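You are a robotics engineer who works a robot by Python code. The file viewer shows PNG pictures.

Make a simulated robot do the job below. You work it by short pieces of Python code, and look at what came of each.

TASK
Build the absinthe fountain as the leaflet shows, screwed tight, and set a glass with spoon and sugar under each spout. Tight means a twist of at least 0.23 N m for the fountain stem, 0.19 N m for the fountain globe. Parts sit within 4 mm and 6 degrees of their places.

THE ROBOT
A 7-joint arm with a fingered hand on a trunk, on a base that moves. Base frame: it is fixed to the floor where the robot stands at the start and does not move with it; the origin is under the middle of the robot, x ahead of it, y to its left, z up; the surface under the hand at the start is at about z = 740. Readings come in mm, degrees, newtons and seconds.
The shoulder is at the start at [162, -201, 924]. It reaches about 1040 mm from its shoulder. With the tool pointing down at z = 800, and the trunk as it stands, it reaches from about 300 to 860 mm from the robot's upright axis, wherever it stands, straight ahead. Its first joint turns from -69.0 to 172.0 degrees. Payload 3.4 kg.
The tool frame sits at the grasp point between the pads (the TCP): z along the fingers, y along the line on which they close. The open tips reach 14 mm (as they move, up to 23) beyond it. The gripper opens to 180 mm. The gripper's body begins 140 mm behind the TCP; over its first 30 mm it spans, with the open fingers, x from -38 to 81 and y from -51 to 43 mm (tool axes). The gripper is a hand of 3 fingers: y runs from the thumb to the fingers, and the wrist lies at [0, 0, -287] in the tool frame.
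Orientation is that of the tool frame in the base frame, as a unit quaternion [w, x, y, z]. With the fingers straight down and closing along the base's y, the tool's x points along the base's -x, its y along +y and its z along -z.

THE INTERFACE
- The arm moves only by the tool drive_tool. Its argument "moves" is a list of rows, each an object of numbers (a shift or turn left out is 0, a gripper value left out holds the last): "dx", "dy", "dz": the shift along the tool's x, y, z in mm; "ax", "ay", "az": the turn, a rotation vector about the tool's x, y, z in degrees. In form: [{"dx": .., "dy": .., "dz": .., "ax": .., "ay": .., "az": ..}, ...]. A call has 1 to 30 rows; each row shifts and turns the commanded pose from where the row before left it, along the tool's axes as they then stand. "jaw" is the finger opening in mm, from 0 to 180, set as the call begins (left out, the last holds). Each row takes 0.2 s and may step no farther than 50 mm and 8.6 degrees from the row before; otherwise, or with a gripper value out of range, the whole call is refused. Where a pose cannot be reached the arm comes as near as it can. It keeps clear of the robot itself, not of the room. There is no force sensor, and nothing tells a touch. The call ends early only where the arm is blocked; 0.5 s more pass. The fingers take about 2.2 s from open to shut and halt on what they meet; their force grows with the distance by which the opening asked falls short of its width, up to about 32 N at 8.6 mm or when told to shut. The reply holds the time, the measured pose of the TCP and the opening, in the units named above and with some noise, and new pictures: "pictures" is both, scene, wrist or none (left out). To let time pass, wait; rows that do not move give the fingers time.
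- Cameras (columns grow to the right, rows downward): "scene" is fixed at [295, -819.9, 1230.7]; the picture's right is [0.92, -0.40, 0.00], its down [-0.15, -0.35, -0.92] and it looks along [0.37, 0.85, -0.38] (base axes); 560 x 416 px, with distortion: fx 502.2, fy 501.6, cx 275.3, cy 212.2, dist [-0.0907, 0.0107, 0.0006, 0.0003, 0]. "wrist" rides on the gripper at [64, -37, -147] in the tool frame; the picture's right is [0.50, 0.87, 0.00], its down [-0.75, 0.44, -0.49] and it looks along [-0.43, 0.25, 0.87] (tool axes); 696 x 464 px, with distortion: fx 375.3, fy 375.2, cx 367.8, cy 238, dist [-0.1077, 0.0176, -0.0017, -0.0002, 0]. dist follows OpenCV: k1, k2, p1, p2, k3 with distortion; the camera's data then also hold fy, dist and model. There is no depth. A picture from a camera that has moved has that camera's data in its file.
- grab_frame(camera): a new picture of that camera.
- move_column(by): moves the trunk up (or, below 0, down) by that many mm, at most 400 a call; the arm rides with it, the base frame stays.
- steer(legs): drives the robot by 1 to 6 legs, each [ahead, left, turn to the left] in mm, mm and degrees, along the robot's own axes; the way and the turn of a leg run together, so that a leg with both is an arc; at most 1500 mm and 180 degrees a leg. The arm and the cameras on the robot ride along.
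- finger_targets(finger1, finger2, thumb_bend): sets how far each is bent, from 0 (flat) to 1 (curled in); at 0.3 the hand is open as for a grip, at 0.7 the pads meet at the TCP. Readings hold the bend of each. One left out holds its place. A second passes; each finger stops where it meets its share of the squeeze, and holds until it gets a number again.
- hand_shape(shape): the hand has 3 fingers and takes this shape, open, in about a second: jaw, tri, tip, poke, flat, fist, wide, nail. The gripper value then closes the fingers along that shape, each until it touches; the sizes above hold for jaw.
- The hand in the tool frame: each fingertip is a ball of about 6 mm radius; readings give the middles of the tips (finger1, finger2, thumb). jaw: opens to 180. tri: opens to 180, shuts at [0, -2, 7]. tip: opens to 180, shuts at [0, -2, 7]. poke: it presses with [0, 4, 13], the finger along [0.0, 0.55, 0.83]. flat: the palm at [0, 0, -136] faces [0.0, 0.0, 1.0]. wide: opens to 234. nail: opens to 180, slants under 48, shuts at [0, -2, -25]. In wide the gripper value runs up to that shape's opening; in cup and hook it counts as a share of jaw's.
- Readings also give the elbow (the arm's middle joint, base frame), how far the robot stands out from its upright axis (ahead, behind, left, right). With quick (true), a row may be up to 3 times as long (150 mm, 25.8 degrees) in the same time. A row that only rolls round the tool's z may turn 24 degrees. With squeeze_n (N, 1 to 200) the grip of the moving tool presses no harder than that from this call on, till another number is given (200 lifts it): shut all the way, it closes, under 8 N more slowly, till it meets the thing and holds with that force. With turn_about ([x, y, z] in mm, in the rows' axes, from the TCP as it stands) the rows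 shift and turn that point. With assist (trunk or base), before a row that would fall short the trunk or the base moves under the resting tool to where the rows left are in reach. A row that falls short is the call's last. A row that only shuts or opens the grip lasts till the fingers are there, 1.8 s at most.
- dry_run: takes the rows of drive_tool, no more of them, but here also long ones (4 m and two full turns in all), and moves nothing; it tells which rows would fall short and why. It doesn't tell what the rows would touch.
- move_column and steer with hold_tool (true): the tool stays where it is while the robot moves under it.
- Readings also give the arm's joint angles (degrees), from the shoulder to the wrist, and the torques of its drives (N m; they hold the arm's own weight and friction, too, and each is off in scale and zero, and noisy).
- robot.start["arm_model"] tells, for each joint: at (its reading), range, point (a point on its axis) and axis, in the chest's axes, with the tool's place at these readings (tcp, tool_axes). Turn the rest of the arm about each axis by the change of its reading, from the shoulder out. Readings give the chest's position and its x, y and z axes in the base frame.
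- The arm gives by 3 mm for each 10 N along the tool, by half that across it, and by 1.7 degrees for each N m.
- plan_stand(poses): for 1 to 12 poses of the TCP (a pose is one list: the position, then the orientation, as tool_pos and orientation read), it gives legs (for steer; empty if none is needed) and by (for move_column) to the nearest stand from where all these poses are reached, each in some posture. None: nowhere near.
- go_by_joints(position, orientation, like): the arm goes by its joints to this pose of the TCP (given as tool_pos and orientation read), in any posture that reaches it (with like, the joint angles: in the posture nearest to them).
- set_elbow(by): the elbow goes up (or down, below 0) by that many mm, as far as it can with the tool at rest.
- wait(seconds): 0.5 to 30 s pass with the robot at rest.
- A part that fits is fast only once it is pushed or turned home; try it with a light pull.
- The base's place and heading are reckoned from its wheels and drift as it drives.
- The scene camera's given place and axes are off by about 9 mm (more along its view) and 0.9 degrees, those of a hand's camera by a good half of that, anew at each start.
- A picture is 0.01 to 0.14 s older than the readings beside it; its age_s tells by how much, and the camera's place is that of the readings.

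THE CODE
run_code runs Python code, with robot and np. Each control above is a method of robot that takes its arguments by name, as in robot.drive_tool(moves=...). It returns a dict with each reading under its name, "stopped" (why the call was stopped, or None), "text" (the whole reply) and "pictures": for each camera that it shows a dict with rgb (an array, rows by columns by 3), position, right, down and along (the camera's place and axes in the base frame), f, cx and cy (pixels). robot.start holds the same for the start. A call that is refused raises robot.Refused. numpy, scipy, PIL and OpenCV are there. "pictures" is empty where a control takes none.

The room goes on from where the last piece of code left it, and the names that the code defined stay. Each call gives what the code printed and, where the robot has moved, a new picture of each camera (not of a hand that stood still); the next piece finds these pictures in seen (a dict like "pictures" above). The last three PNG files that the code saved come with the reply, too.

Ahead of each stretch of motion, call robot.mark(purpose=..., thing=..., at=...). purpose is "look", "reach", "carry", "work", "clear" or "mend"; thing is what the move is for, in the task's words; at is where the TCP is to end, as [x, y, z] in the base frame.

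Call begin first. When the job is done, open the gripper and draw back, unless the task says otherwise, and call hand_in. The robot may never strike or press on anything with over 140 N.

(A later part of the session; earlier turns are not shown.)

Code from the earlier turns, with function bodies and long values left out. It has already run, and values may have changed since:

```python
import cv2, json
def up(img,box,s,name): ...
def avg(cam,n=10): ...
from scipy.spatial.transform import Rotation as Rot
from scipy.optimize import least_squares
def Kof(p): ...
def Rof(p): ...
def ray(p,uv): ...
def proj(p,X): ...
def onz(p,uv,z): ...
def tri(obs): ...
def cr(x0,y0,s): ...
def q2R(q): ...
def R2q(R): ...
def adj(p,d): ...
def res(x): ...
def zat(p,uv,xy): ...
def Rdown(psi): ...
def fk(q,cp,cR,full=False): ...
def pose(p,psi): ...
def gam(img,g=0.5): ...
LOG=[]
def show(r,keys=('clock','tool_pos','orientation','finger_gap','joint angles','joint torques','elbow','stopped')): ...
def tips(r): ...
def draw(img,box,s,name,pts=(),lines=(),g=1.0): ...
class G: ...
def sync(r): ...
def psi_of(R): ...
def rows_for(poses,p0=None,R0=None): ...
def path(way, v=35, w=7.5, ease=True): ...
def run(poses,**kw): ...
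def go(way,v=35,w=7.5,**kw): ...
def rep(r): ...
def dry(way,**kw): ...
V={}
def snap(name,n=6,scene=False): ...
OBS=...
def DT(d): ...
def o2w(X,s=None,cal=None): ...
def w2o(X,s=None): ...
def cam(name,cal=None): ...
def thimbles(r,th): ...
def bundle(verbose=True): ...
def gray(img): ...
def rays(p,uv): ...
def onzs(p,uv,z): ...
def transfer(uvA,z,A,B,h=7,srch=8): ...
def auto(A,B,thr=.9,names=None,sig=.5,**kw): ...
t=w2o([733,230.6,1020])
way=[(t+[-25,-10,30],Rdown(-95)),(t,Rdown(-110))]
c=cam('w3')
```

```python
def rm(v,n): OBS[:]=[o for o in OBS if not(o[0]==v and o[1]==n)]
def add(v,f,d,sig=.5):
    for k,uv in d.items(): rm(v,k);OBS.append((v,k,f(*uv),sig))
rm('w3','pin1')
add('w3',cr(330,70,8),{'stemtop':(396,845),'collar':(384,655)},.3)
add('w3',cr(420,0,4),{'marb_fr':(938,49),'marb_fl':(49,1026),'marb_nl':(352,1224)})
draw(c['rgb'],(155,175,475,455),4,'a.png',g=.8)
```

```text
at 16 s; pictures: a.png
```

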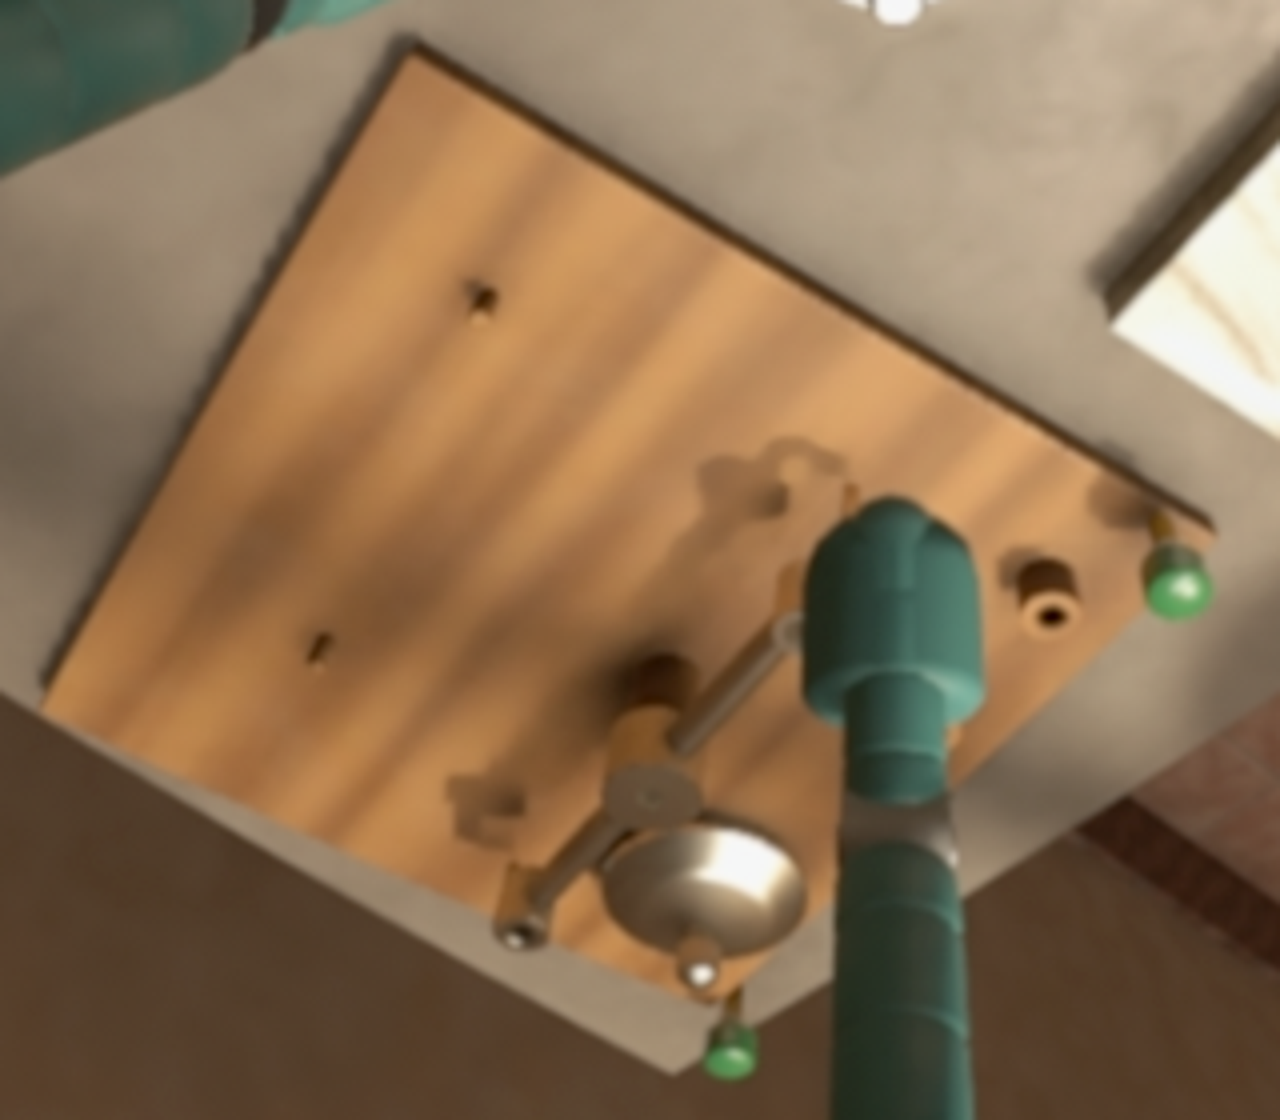

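```python
add('w3',cr(155,175,4),{'tray_fr':(411,54),'tray_nr':(1216,536),'tray_fl':(43,711),'pin1':(480,317),'pin2':(319,668),'hubtop':(651,797),'valveL':(520,933),'cup1':(1050,615),'tapA':(1178,587),'tapB':(731,1053),'lidknob':(698,963),'tablecorner':(673,1074)})
rm('s0','hubtop');add('s0',cr(75,145,9),{'hubtop':(736,190)},.6)
bundle()
```

```text
cost 43.42702237452656 n 313 
scene [ 4.75  2.68 15.38 -0.81 -0.61 -0.1 ] 
wrist [-3.67  1.34  7.61  0.54 -0.43 -0.09] +- [0.97 1.24 1.96 0.08 0.1  0.15] th [ 4.95 -2.89] 
drift {0: array([0., 0., 0.]), 1: array([ 1.33, -0.79,  0.38])}
  collar [733.02 231.32 932.31] +- [0.8  1.07 1.9 ]
  cup1 [464.65 374.74 766.09] +- [0.69 0.74 2.07]
  cup2 [446.44 442.11 766.1 ] +- [0.73 0.88 2.07]
  hubtop [515.85 513.43 804.78] +- [0.83 0.99 2.11]
  lidknob [421.49 580.89 788.71] +- [0.93 1.35 2.18]
  marb_fl [542.31 293.81 754.78] +- [0.7  0.79 1.98]
  marb_fr [628.77 -47.16 754.84] +- [1.31 1.82 1.98]
  marb_nl [406.34 258.42 754.56] +- [0.86 0.84 1.98]
  marb_nr [496.34 -82.16 754.59] +- [1.47 1.8  1.97]
  pin1 [674.72 442.74 759.26] +- [0.87 0.92 2.22]
  pin2 [610.73 600.82 759.31] +- [1.21 1.31 2.23]
  stemtop [732.67 231.6  974.69] +- [0.79 1.06 1.86]
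  stud [518.47 106.9  781.21] +- [0.95 1.12 2.14]
  tablecorner [306.25 713.88 730.96] +- [1.3  2.01 2.43]
  tapA [460.12 327.48 782.13] +- [0.68 0.74 2.02]
  tapB [342.06 639.12 766.44] +- [1.1  1.65 2.27]
  tray_fl [659.03 729.83 745.08] +- [1.47 1.6  2.15]
  tray_fr [747.89 400.16 745.05] +- [0.98 0.99 2.14]
  tray_nr [439.31 316.96 744.97] +- [0.75 0.77 2.12]
  valveL [491.42 605.97 804.66] +- [0.96 1.23 2.06]
  valveR [540.54 420.85 804.7 ] +- [0.7  0.83 2.06]
big: [('w0', 'pin1', [-0.0, 1.3]), ('w3', 'pin2', [0.2, -1.2])]
at 16 s; pictures: none, as the robot has not moved
```

```python
def gow(way,v=35,w=7.5,resync=True,**kw):
    # way in world coordinates: (pos, psi or R)
    if resync: sync(G.r)
    Rw=DT(G.cal['drift'][G.stand])[0]
    return go([(w2o(p),Rw.T@(Rdown(a) if np.isscalar(a) else a)) for p,a in way],v,w,**kw)
def here(r=None):
    r=r or G.r;Rw=DT(G.cal['drift'][G.stand])[0];return o2w(r['tool_pos']),Rw@q2R(r['orientation'])
r=gow([((732.8,231.4,975),-110),((732.8,231.4,887),-110)],v=28,jaw=50)
c=snap('w4',scene=True);c=cam('w4');print(here()[0])
draw(c['rgb'],(290,60,470,330),4,'b.png',pts=proj(c,[G.L['stemtop'],G.L['collar'],[732.8,231.4,745]]))
draw(V['s_w4'][0]['rgb'],(215,60,325,225),7,'a.png',pts=proj(cam('s0'),o2w(tips(G.r))),g=.7);
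```

```text
t 18.0 pos [729.6, 232.0, 890.9] err [-2.08  1.35  3.9 ] psi -109.8 rot err [ 0.21 -0.29 -0.17] gap 51.4 
  q [88.1, 61.8, -81.9, 103.1, 87.3, -92.8, -133.3] tau [18.93, 1.8, 9.53, 0.66, -0.94, 0.03, -0.03] elbow [491.4, -52.5, 1164.9] 
  tips [[26.6, 16.3, 6.7], [-26.8, 15.9, 7.1], [0.2, -31.2, 6.8]] 
[730.71 232.74 890.9 ]
at 18 s; pictures: scene, wrist, b.png, a.png
```

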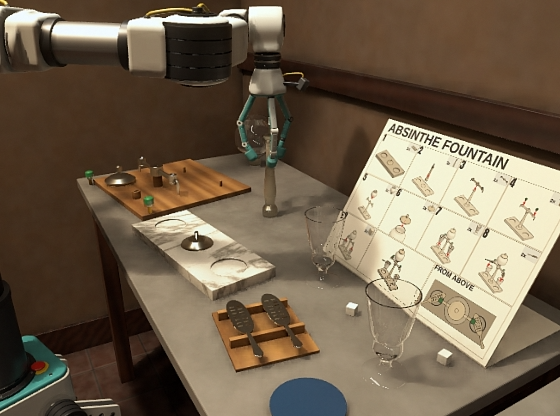

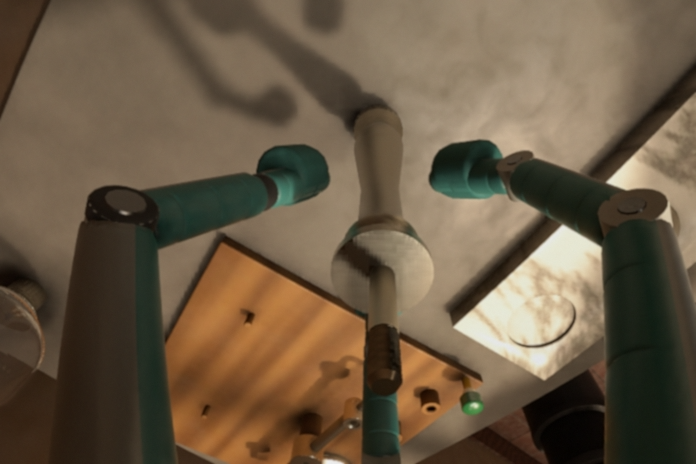

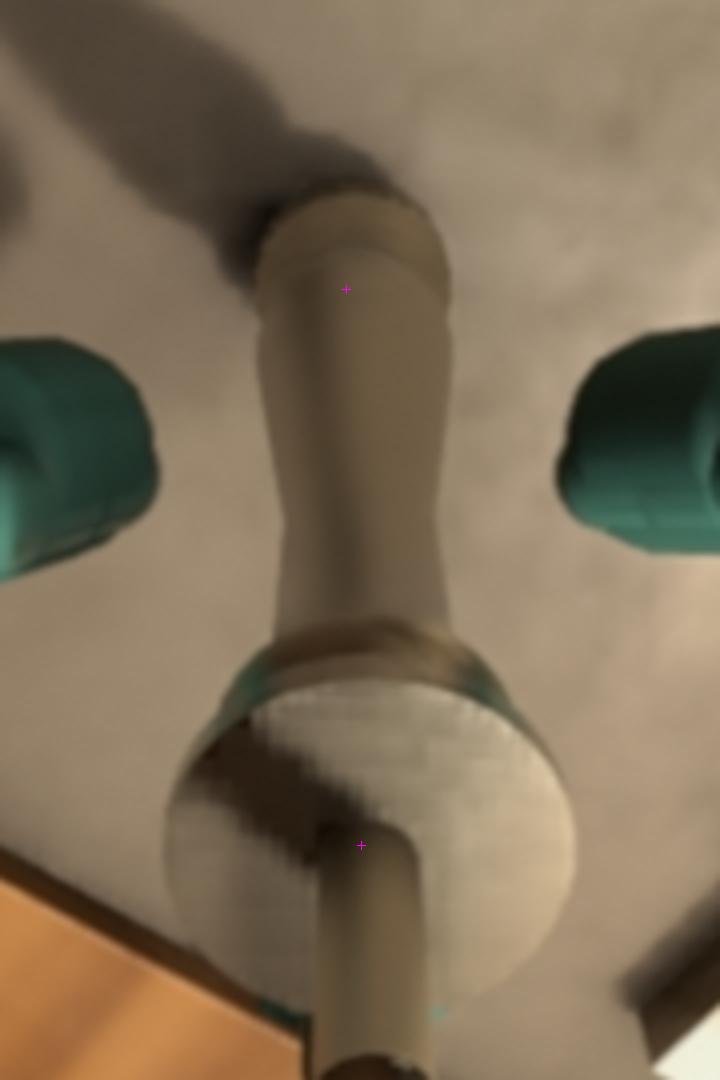

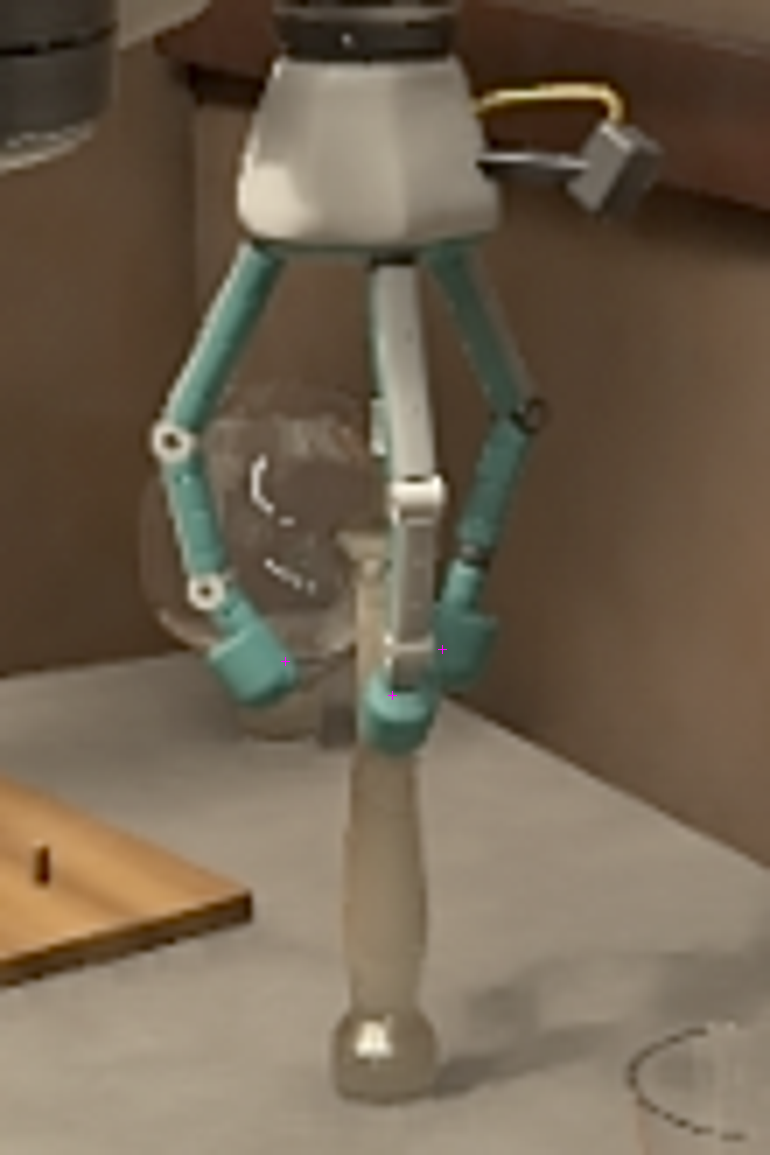

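```python
for n in ['w0','w1','w2','w3','w4']:
    p,s,r_=V[n];Rt=q2R(r_['orientation']);print(n,Rt.T@(p['position']-r_['tool_pos']),Rot.from_matrix(Rt.T@Rof(p)).as_rotvec(degrees=True))
f=robot.grab_frame(camera='wrist');print(f['text'],f['taken'],{k:v for k,v in f['pictures']['wrist'].items() if k!='rgb'})
print({k:v for k,v in seen['wrist'].items() if k!='rgb'})
print(V['w4'][0]['position'])
```

```text
w0 [  65.49  -35.71 -146.44] [-26.7  -15.46  58.59]
w1 [  62.58  -35.7  -144.92] [-26.82 -15.42  58.51]
w2 [  63.36  -33.97 -146.68] [-26.82 -15.39  58.63]
w3 [  62.19  -36.82 -148.03] [-26.81 -15.49  58.66]
w4 [  64.05  -37.07 -146.19] [-26.72 -15.37  58.58]
taken  {'position': array([ 785.9,  183.4, 1036.9]), 'right': array([-0.64, -0.76, -0.01]), 'down': array([-0.67,  0.56,  0.49]), 'along': array([-0.37,  0.32, -0.87]), 'f': 375.3, 'cx': 367.8, 'cy': 238.0, 'fy': 375.2, 'dist': array([-0.11,  0.02, -0.  , -0.  ,  0.  ]), 'model': 'radial', 'age_s': 0.029}
{'position': array([ 785.9,  183.4, 1036.9]), 'right': array([-0.64, -0.76, -0.01]), 'down': array([-0.67,  0.56,  0.49]), 'along': array([-0.37,  0.32, -0.87]), 'f': 375.3, 'cx': 367.8, 'cy': 238.0, 'fy': 375.2, 'dist': array([-0.11,  0.02, -0.  , -0.  ,  0.  ]), 'model': 'radial', 'age_s': 0.029}
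[ 785.9  183.4 1036.9]
at 18 s; pictures: none, as the robot has not moved
```

```python
for i in range(2):
    r=robot.wait(seconds=.5);G.r=r
    f=robot.grab_frame(camera='wrist')['pictures']['wrist']
    print(r['tool_pos'],r['orientation'],r['joint angles'],r['joint torques'],r['fingertips'],r['chest position'],f['position'],np.round(f['along']*1e4))
```

```text
[729.6, 231.9, 891.0] [-0.003, 0.818, -0.575, -0.001] [88.1, 61.8, -81.9, 103.2, 87.2, -92.8, -133.3] [19.81, 1.44, 9.19, 0.73, -0.76, -0.09, -0.11] [[26.6, 16.3, 6.7], [-26.8, 15.9, 7.1], [0.2, -31.2, 6.8]] [64.7, 319.9, 1186.1] [ 785.9  183.3 1037. ] [-3744.  3223. -8694.]
[729.6, 231.9, 891.1] [-0.003, 0.818, -0.575, -0.001] [88.1, 61.8, -81.9, 103.2, 87.3, -92.8, -133.3] [19.53, 0.65, 9.5, 0.75, -0.74, -0.07, -0.03] [[26.6, 16.3, 6.7], [-26.8, 15.9, 7.1], [0.2, -31.2, 6.8]] [64.7, 319.9, 1186.1] [ 785.9  183.3 1037.1] [-3743.  3223. -8695.]
at 19 s; pictures: scene, wrist
```

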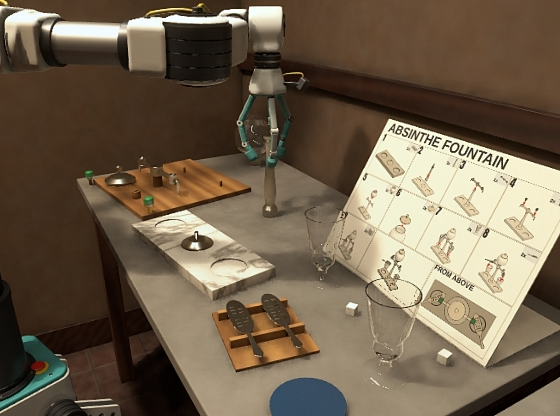

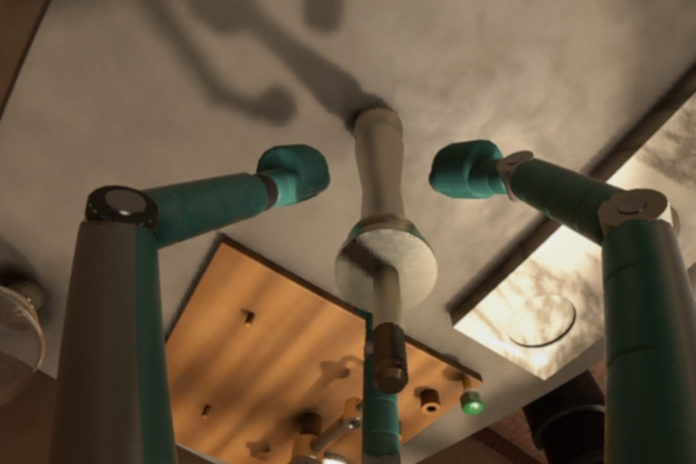

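```python
tt=np.radians(29.45);CT=np.array([64.1,-37.,-147.])
def Mcam(t):
    ri=np.array([.5,np.sqrt(3)/2,0]);al=np.array([-np.sin(t)*np.sqrt(3)/2,np.sin(t)/2,np.cos(t)]);return np.array([ri,np.cross(al,ri),al]).T
Ms=Rot.from_matrix([q2R(V[n][2]['orientation']).T@Rof(V[n][0]) for n in ['w0','w1','w2','w3','w4']]).mean()
tt=least_squares(lambda t:(Rot.from_matrix(Mcam(t[0])).inv()*Ms).as_rotvec(),[.5]).x[0];MC=Mcam(tt)
print(np.degrees(tt),(Rot.from_matrix(MC).inv()*Ms).as_rotvec(degrees=True))
def toolpose(p):
    R=Rof(p)@MC.T;return np.array(p['position'])-R@CT,R
def sync(r=None):
    if r is not None: G.r=r
    G.p,G.R=toolpose(robot.grab_frame(camera='wrist')['pictures']['wrist'])
def here(name=None):
    if name: p,R=toolpose(V[name][0]);s=V[name][1]
    else: p,R=toolpose(robot.grab_frame(camera='wrist')['pictures']['wrist']);s=G.stand
    return o2w(p,s),DT(G.cal['drift'][s])[0]@R
def rep(r):
    p,R=toolpose(robot.grab_frame(camera='wrist')['pictures']['wrist'])
    print('t',r['clock'],'world',o2w(p),'err',p-G.p,'psi %.1f'%psi_of(DT(G.cal['drift'][G.stand])[0]@R),'roterr',Rot.from_matrix(G.R.T@R).as_rotvec(degrees=True),'gap',r['finger_gap'],'\n  q',r['joint angles'],'tau',r['joint torques'],'elbow',r['elbow'],'\n  tips',r['fingertips'],r['stopped'] or '')
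def wtips(name):
    p,R=here(name);return p+np.array(V[name][2]['fingertips'])@R.T
def circ(c,X,rad,n=48,normal=(0,0,1)):
    nn=np.array(normal,float);nn/=np.linalg.norm(nn);a=np.cross(nn,[0.3,1,0.1]);a/=np.linalg.norm(a);b=np.cross(nn,a)
    t=np.linspace(0,2*np.pi,n);return proj(c,np.array(X)+rad*(np.outer(np.cos(t),a)+np.outer(np.sin(t),b)))
def sph(c,X,rad): return circ(c,X,rad,normal=np.array(X)-c['position'])
snap('w4b');c=cam('w4b')
draw(c['rgb'],(250,90,520,400),4,'a.png',lines=[sph(c,t,6) for t in wtips('w4b')]+[circ(c,G.L['collar'],16),circ(c,G.L['stemtop'],4),sph(c,[732.8,231.4,745],17.5)],g=.6)
print(here())
```

```text
29.53162294370604 [-0.    0.03 -0.01]
(array([730.86, 232.52, 890.19]), array([[ 0.35, -0.94,  0.  ],
       [-0.94, -0.35,  0.  ],
       [-0.  , -0.  , -1.  ]]))
at 19 s; pictures: a.png
```

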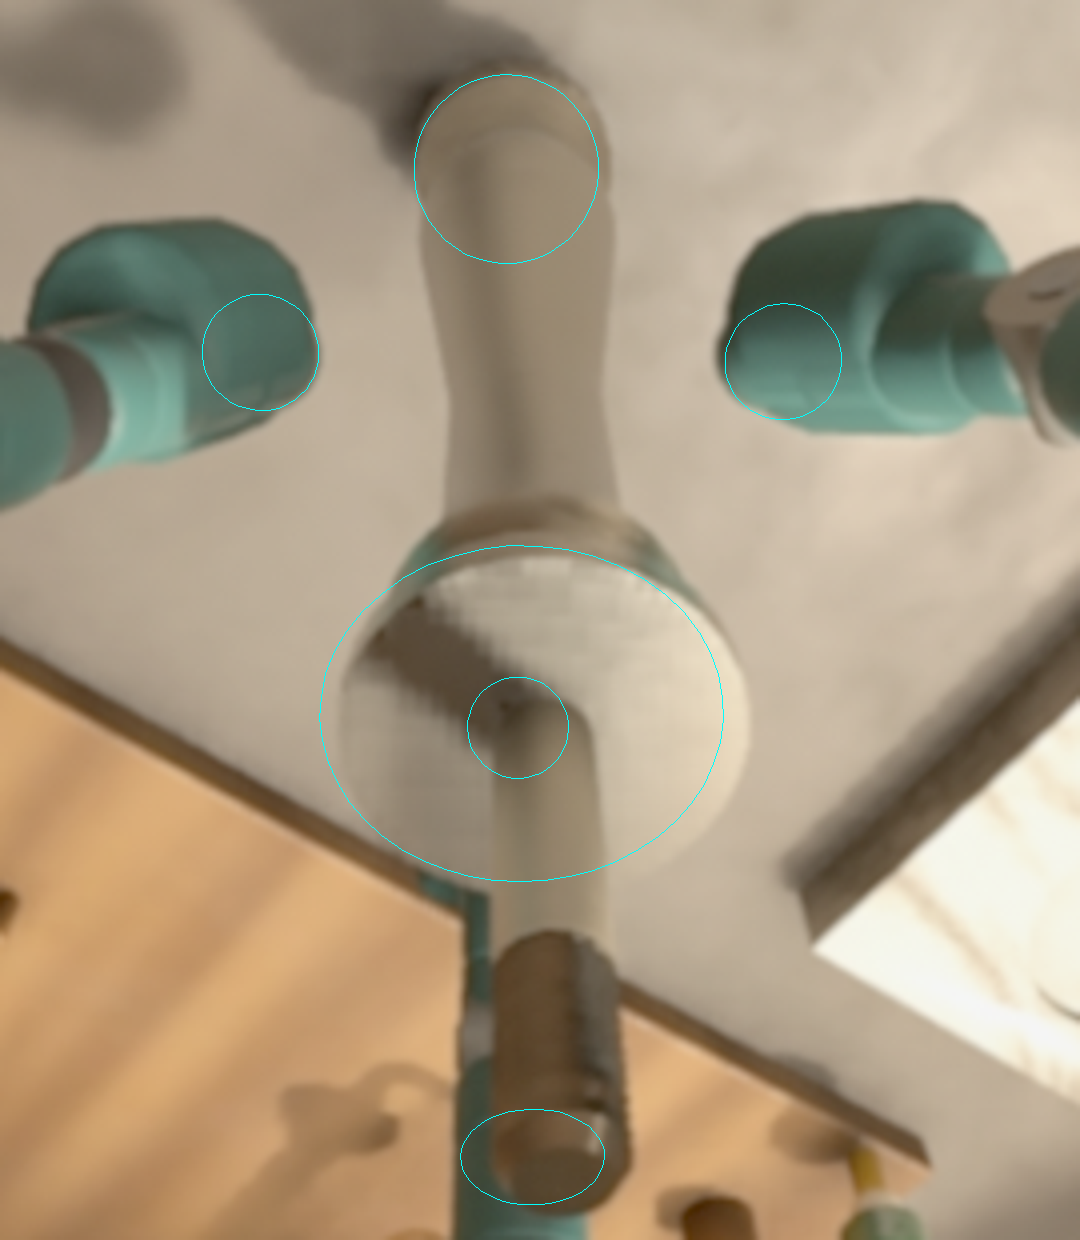

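```python
def grip(jaw,n=None,rows=1):
    kw={} if n is None else dict(squeeze_n=n)
    r=robot.drive_tool(moves=[{} for i in range(rows)],jaw=jaw,**kw);LOG.append(r);G.r=r;rep(r);return r
r=gow([((732.3,230.4,890),-110)],jaw=40)
r=grip(0,rows=2)
snap('w5',scene=True);c=cam('w5')
draw(c['rgb'],(250,90,520,420),4,'a.png',lines=[sph(c,t,6) for t in wtips('w5')],g=.6);
```

```text
t 20.0 world [731.57 230.52 890.44] err [-0.73  0.12  0.44] psi -110.2 roterr [-0.22  0.09 -0.16] gap 39.5 
  q [88.1, 61.7, -81.9, 102.6, 87.3, -93.2, -133.8] tau [19.92, 0.9, 9.36, 0.6, -0.9, -0.05, -0.06] elbow [492.8, -52.7, 1163.2] 
  tips [[20.8, 12.1, 7.4], [-21.3, 12.0, 6.5], [-0.4, -25.0, 8.1]] 
t 21.9 world [732.   231.43 890.01] err [-0.29  1.03  0.01] psi -110.2 roterr [-0.34  0.01 -0.15] gap 16.6 
  q [88.1, 61.6, -82.0, 102.6, 87.3, -93.2, -133.7] tau [20.34, 0.83, 10.41, 1.03, -0.98, -0.03, -0.07] elbow [492.8, -52.7, 1163.2] 
  tips [[11.1, 7.1, 6.8], [-7.5, 5.2, 6.7], [0.1, -12.7, 6.3]]
at 22 s; pictures: scene, wrist, a.png
```

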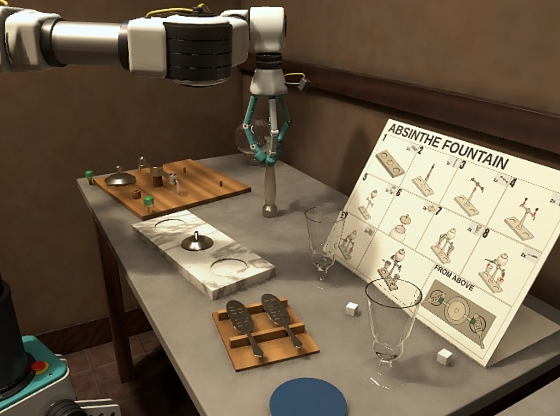

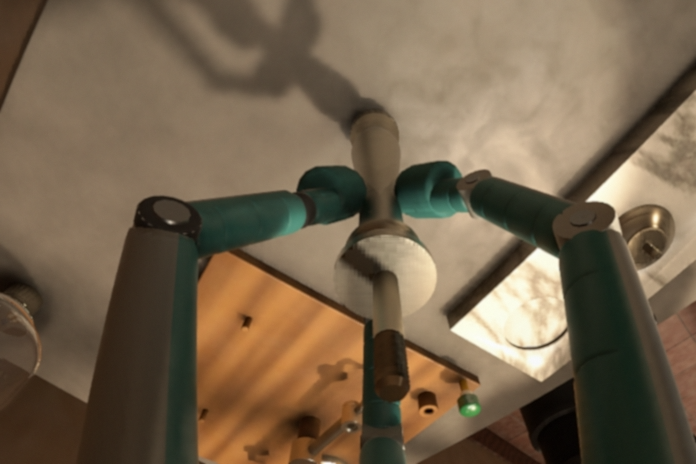

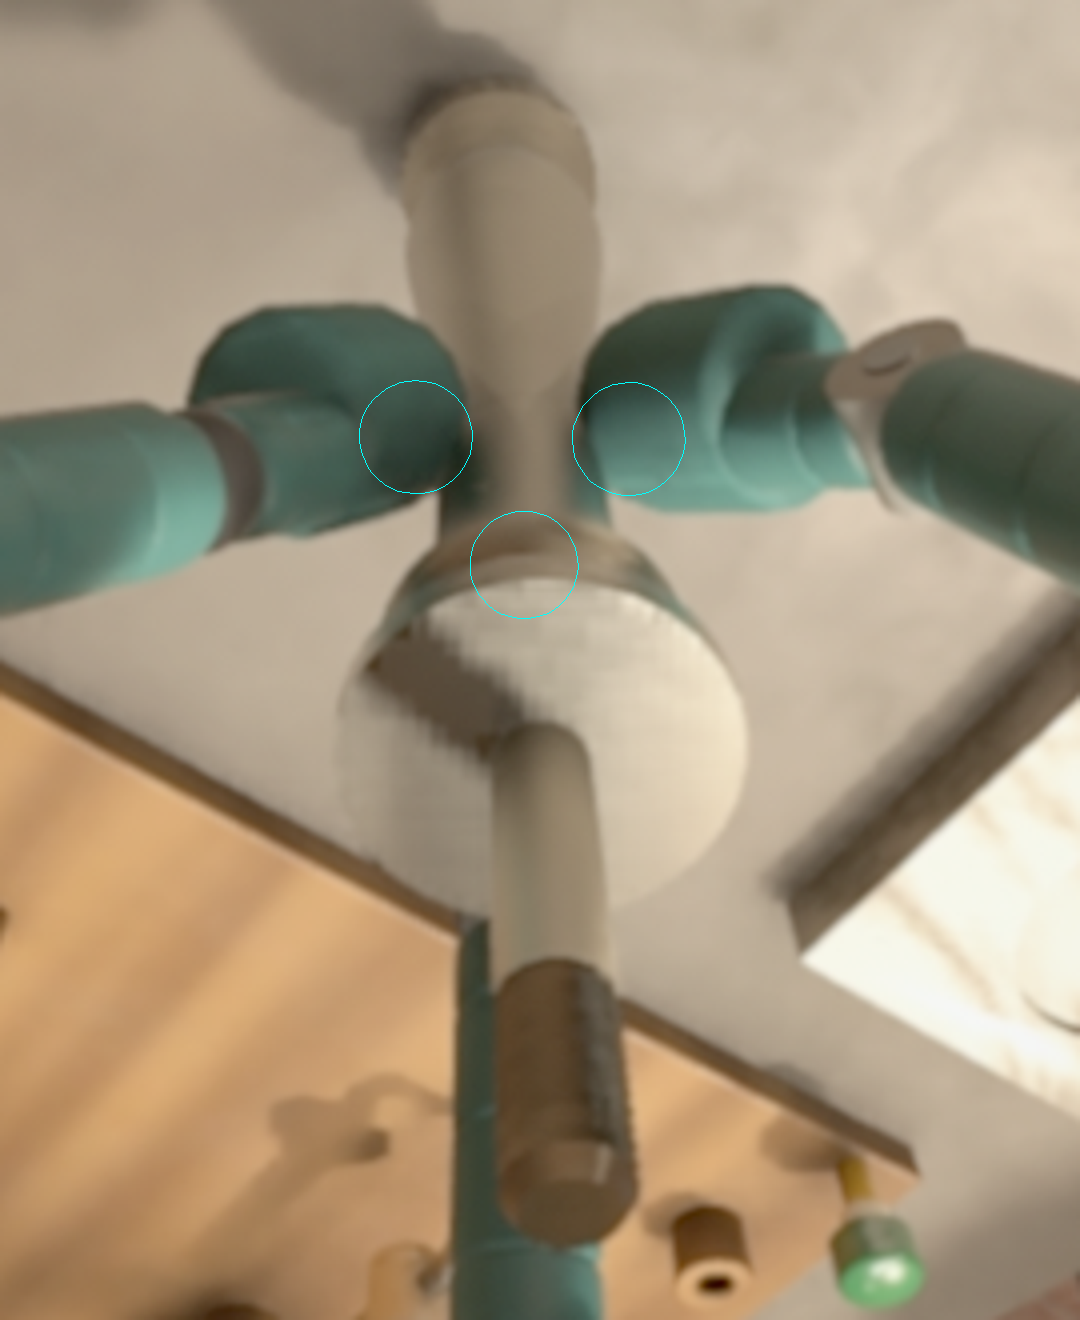

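```python
robot.mark(purpose='carry',thing='fountain stem',at=[518,107,935])
r=gow([((732,231.4,920),-110),((690,207,965),-118),((560,131,965),-142),((518.5,107,952),-148)],v=30)
snap('w6',scene=True);c=cam('w6')
draw(c['rgb'],(290,40,470,220),6,'a.png',pts=proj(c,[G.L['stud']]),g=.8)
draw(V['s_w6'][0]['rgb'],(150,70,250,260),7,'b.png',g=.8);
```

```text
t 24.7 world [516.75 106.07 949.88] err [-1.76 -0.92 -2.12] psi -147.9 roterr [ 0.06 -0.02  0.09] gap 16.9 
  q [90.5, 95.7, -73.6, 144.3, 100.0, -97.1, -162.9] tau [6.85, 1.33, 8.28, -0.84, -0.91, -0.05, 0.03] elbow [323.7, -199.4, 1191.6] 
  tips [[11.1, 7.1, 6.8], [-6.9, 5.4, 6.0], [0.1, -12.2, 4.1]]
at 25 s; pictures: scene, wrist, a.png, b.png
```

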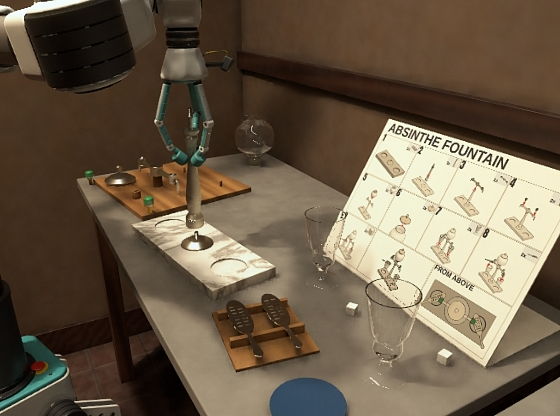

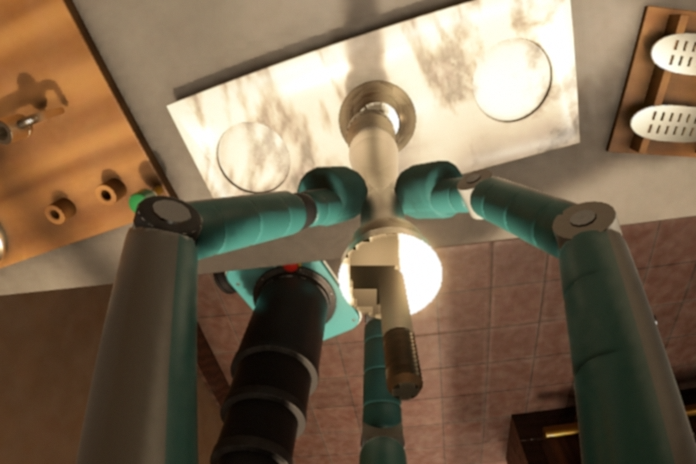

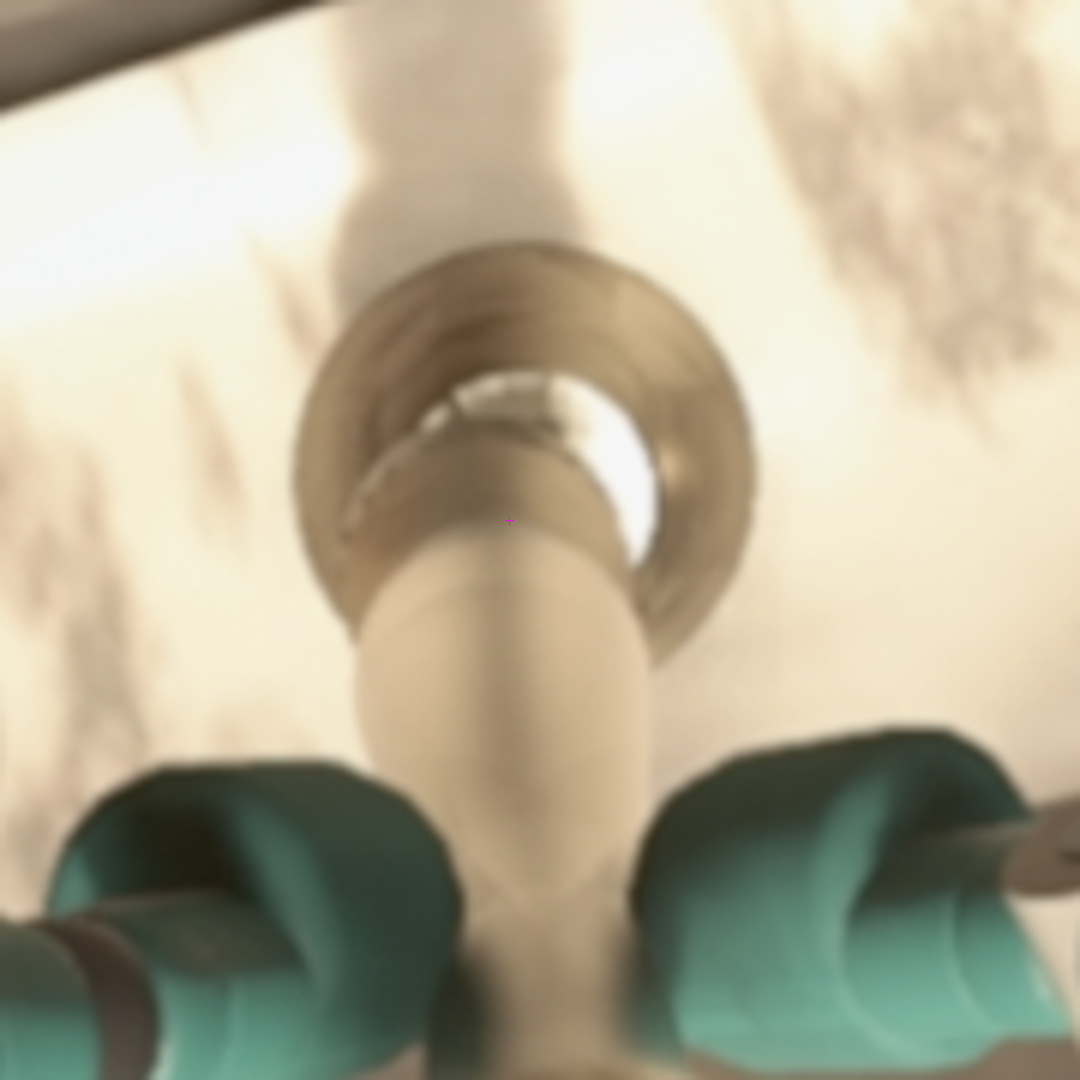

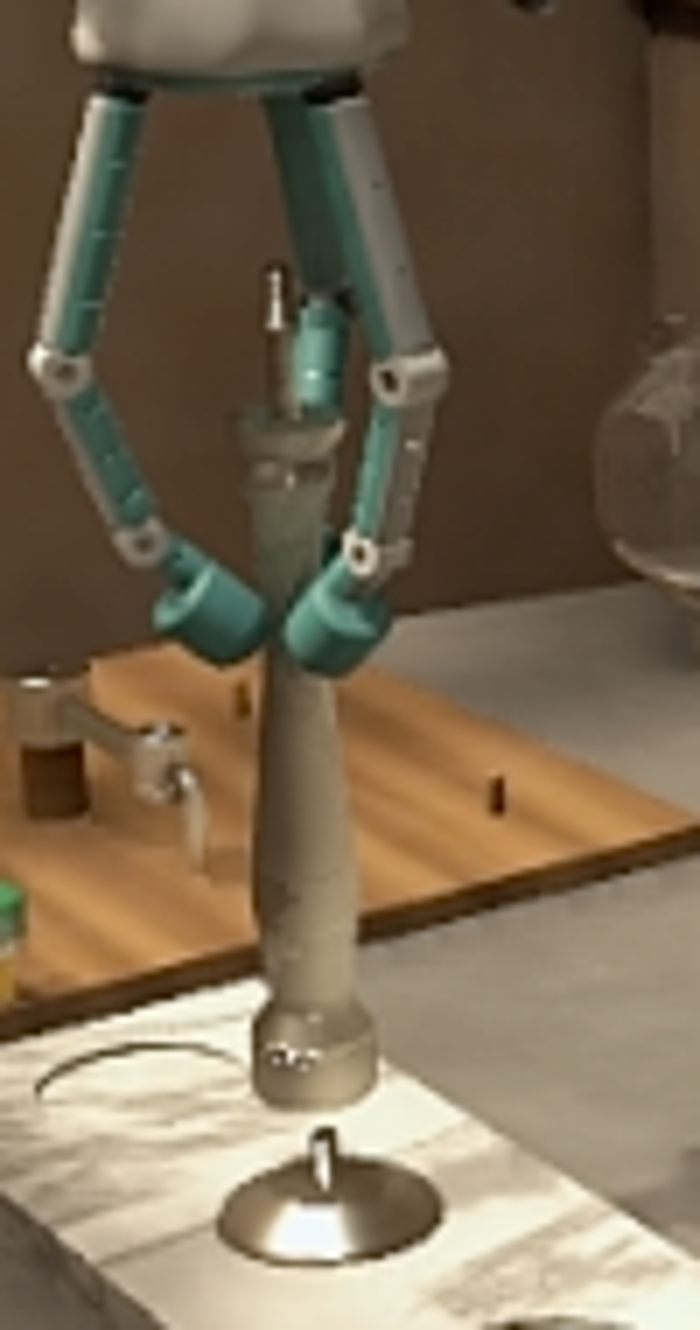

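```python
auto('w2','w6',sig=.5,thr=.9)
r=robot.steer(legs=[[-52,46,0]],hold_tool=True);LOG.append(r);print(r['text']);sync(r)
G.stand=2;G.cal['drift'][2]=G.cal['drift'][1].copy()
snap('w7',scene=True);c=cam('w7')
draw(c['rgb'],(150,0,600,230),3,'a.png',pts=proj(c,list(G.L.values())),g=.9);
```

```text
marb_fl [165.82 105.69] d [2.28 0.83] 0.98 
tray_nr [173.17 202.91] d [-1.07 -3.02] 0.56 skip
cup1 [105.85 194.49] d [1.79 0.84] 0.97 
cup2 [ 55.3  213.99] d [1.65 1.  ] 0.98 
stud [367.65 127.48] d [-6.84  1.54] 0.50 skip
clock: 27.6
tool_pos: [517.5, 107.3, 951.0]
orientation: [-0.002, 0.96, -0.279, 0.001]
finger_gap: 0.0
shape: jaw
bend: [0.83, 0.81, 0.79]
fingertips: [[-22.2, -34.4, -13.3], [36.3, 0.5, -8.9], [-0.6, 24.4, -6.9]]
joint angles: [88.5, 92.1, -73.5, 132.5, 96.9, -97.5, -171.2]
joint torques: [9.81, 1.04, 9.9, -0.81, -1.06, 0.07, -0.06]
elbow: [277.7, -167.3, 1191.1]
trunk travel left (down, up): [-292.0, 250.0]
robot x, y, heading: [-24.3, 329.5, 25.5]
stands out: [484.0, 267.0, 268.0, 667.0]
chest position: [-1.9, 337.8, 1184.7]
chest axes: [[0.8999, 0.4285, -0.0814], [-0.4294, 0.9031, 0.0062], [0.0761, 0.0294, 0.9967]]
at 28 s; pictures: scene, wrist, a.png
```

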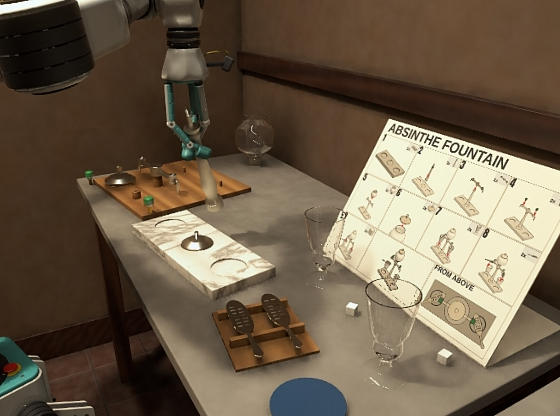

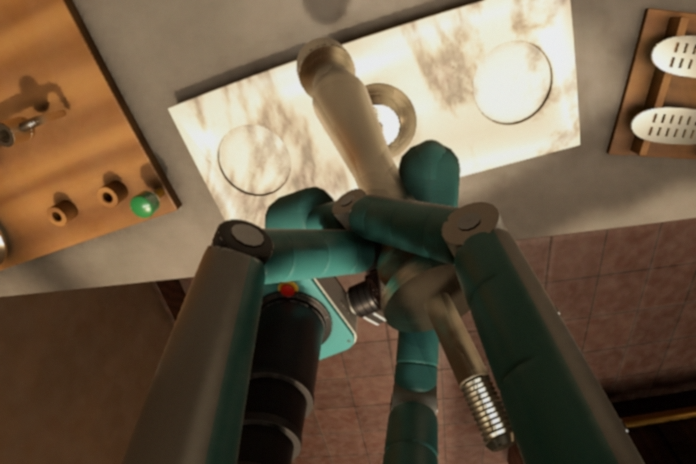

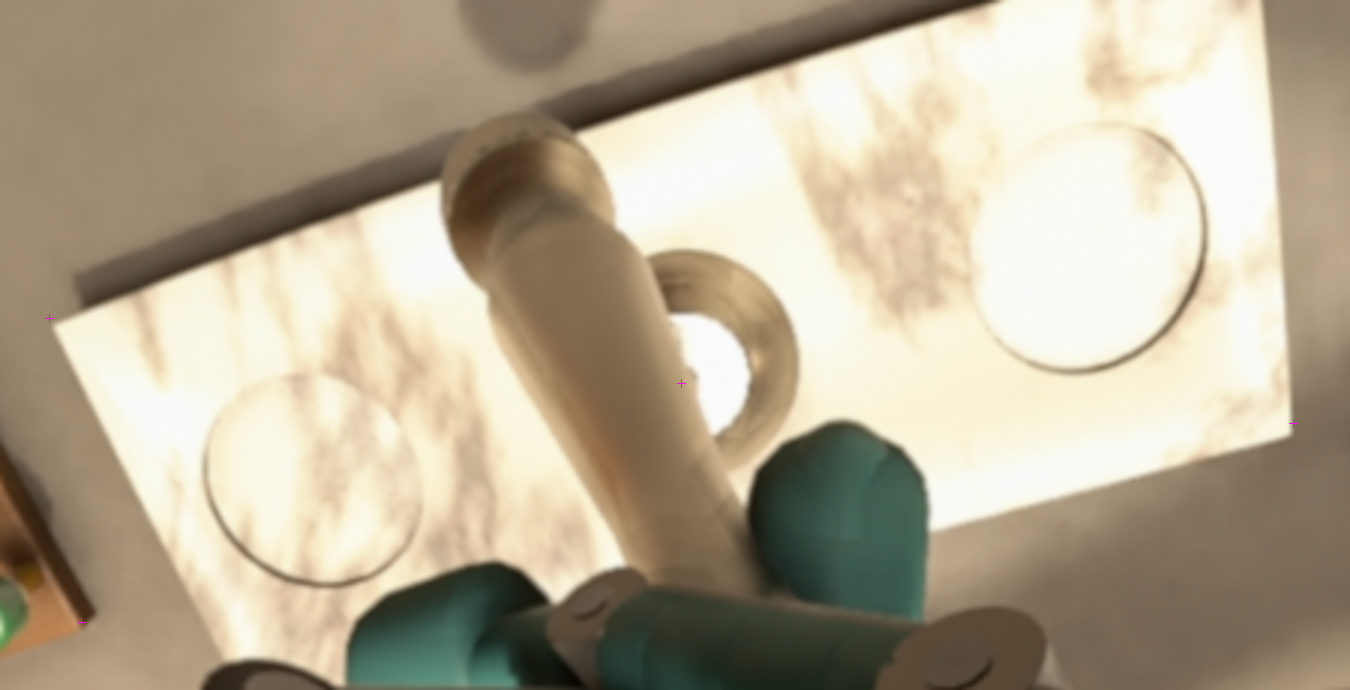

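```python
f=robot.grab_frame(camera='wrist')['pictures']['wrist'];print(np.abs(f['rgb'].astype(float)-V['w7'][0]['rgb']).mean(),f['position'],V['w7'][0]['position'])
snap('w7b',n=8,scene=True);c=cam('w7b')
draw(V['s_w7b'][0]['rgb'],(150,70,250,260),7,'b.png',g=.7,pts=proj(cam('s0'),wtips('w7b')))
draw(c['rgb'],(200,20,560,464),3,'a.png',g=.6,pts=proj(c,wtips('w7b')));
```

```text
0.9450709720570749 [ 589.3  104.9 1097.2] [ 589.3  104.9 1097.2]
at 28 s; pictures: b.png, a.png
```

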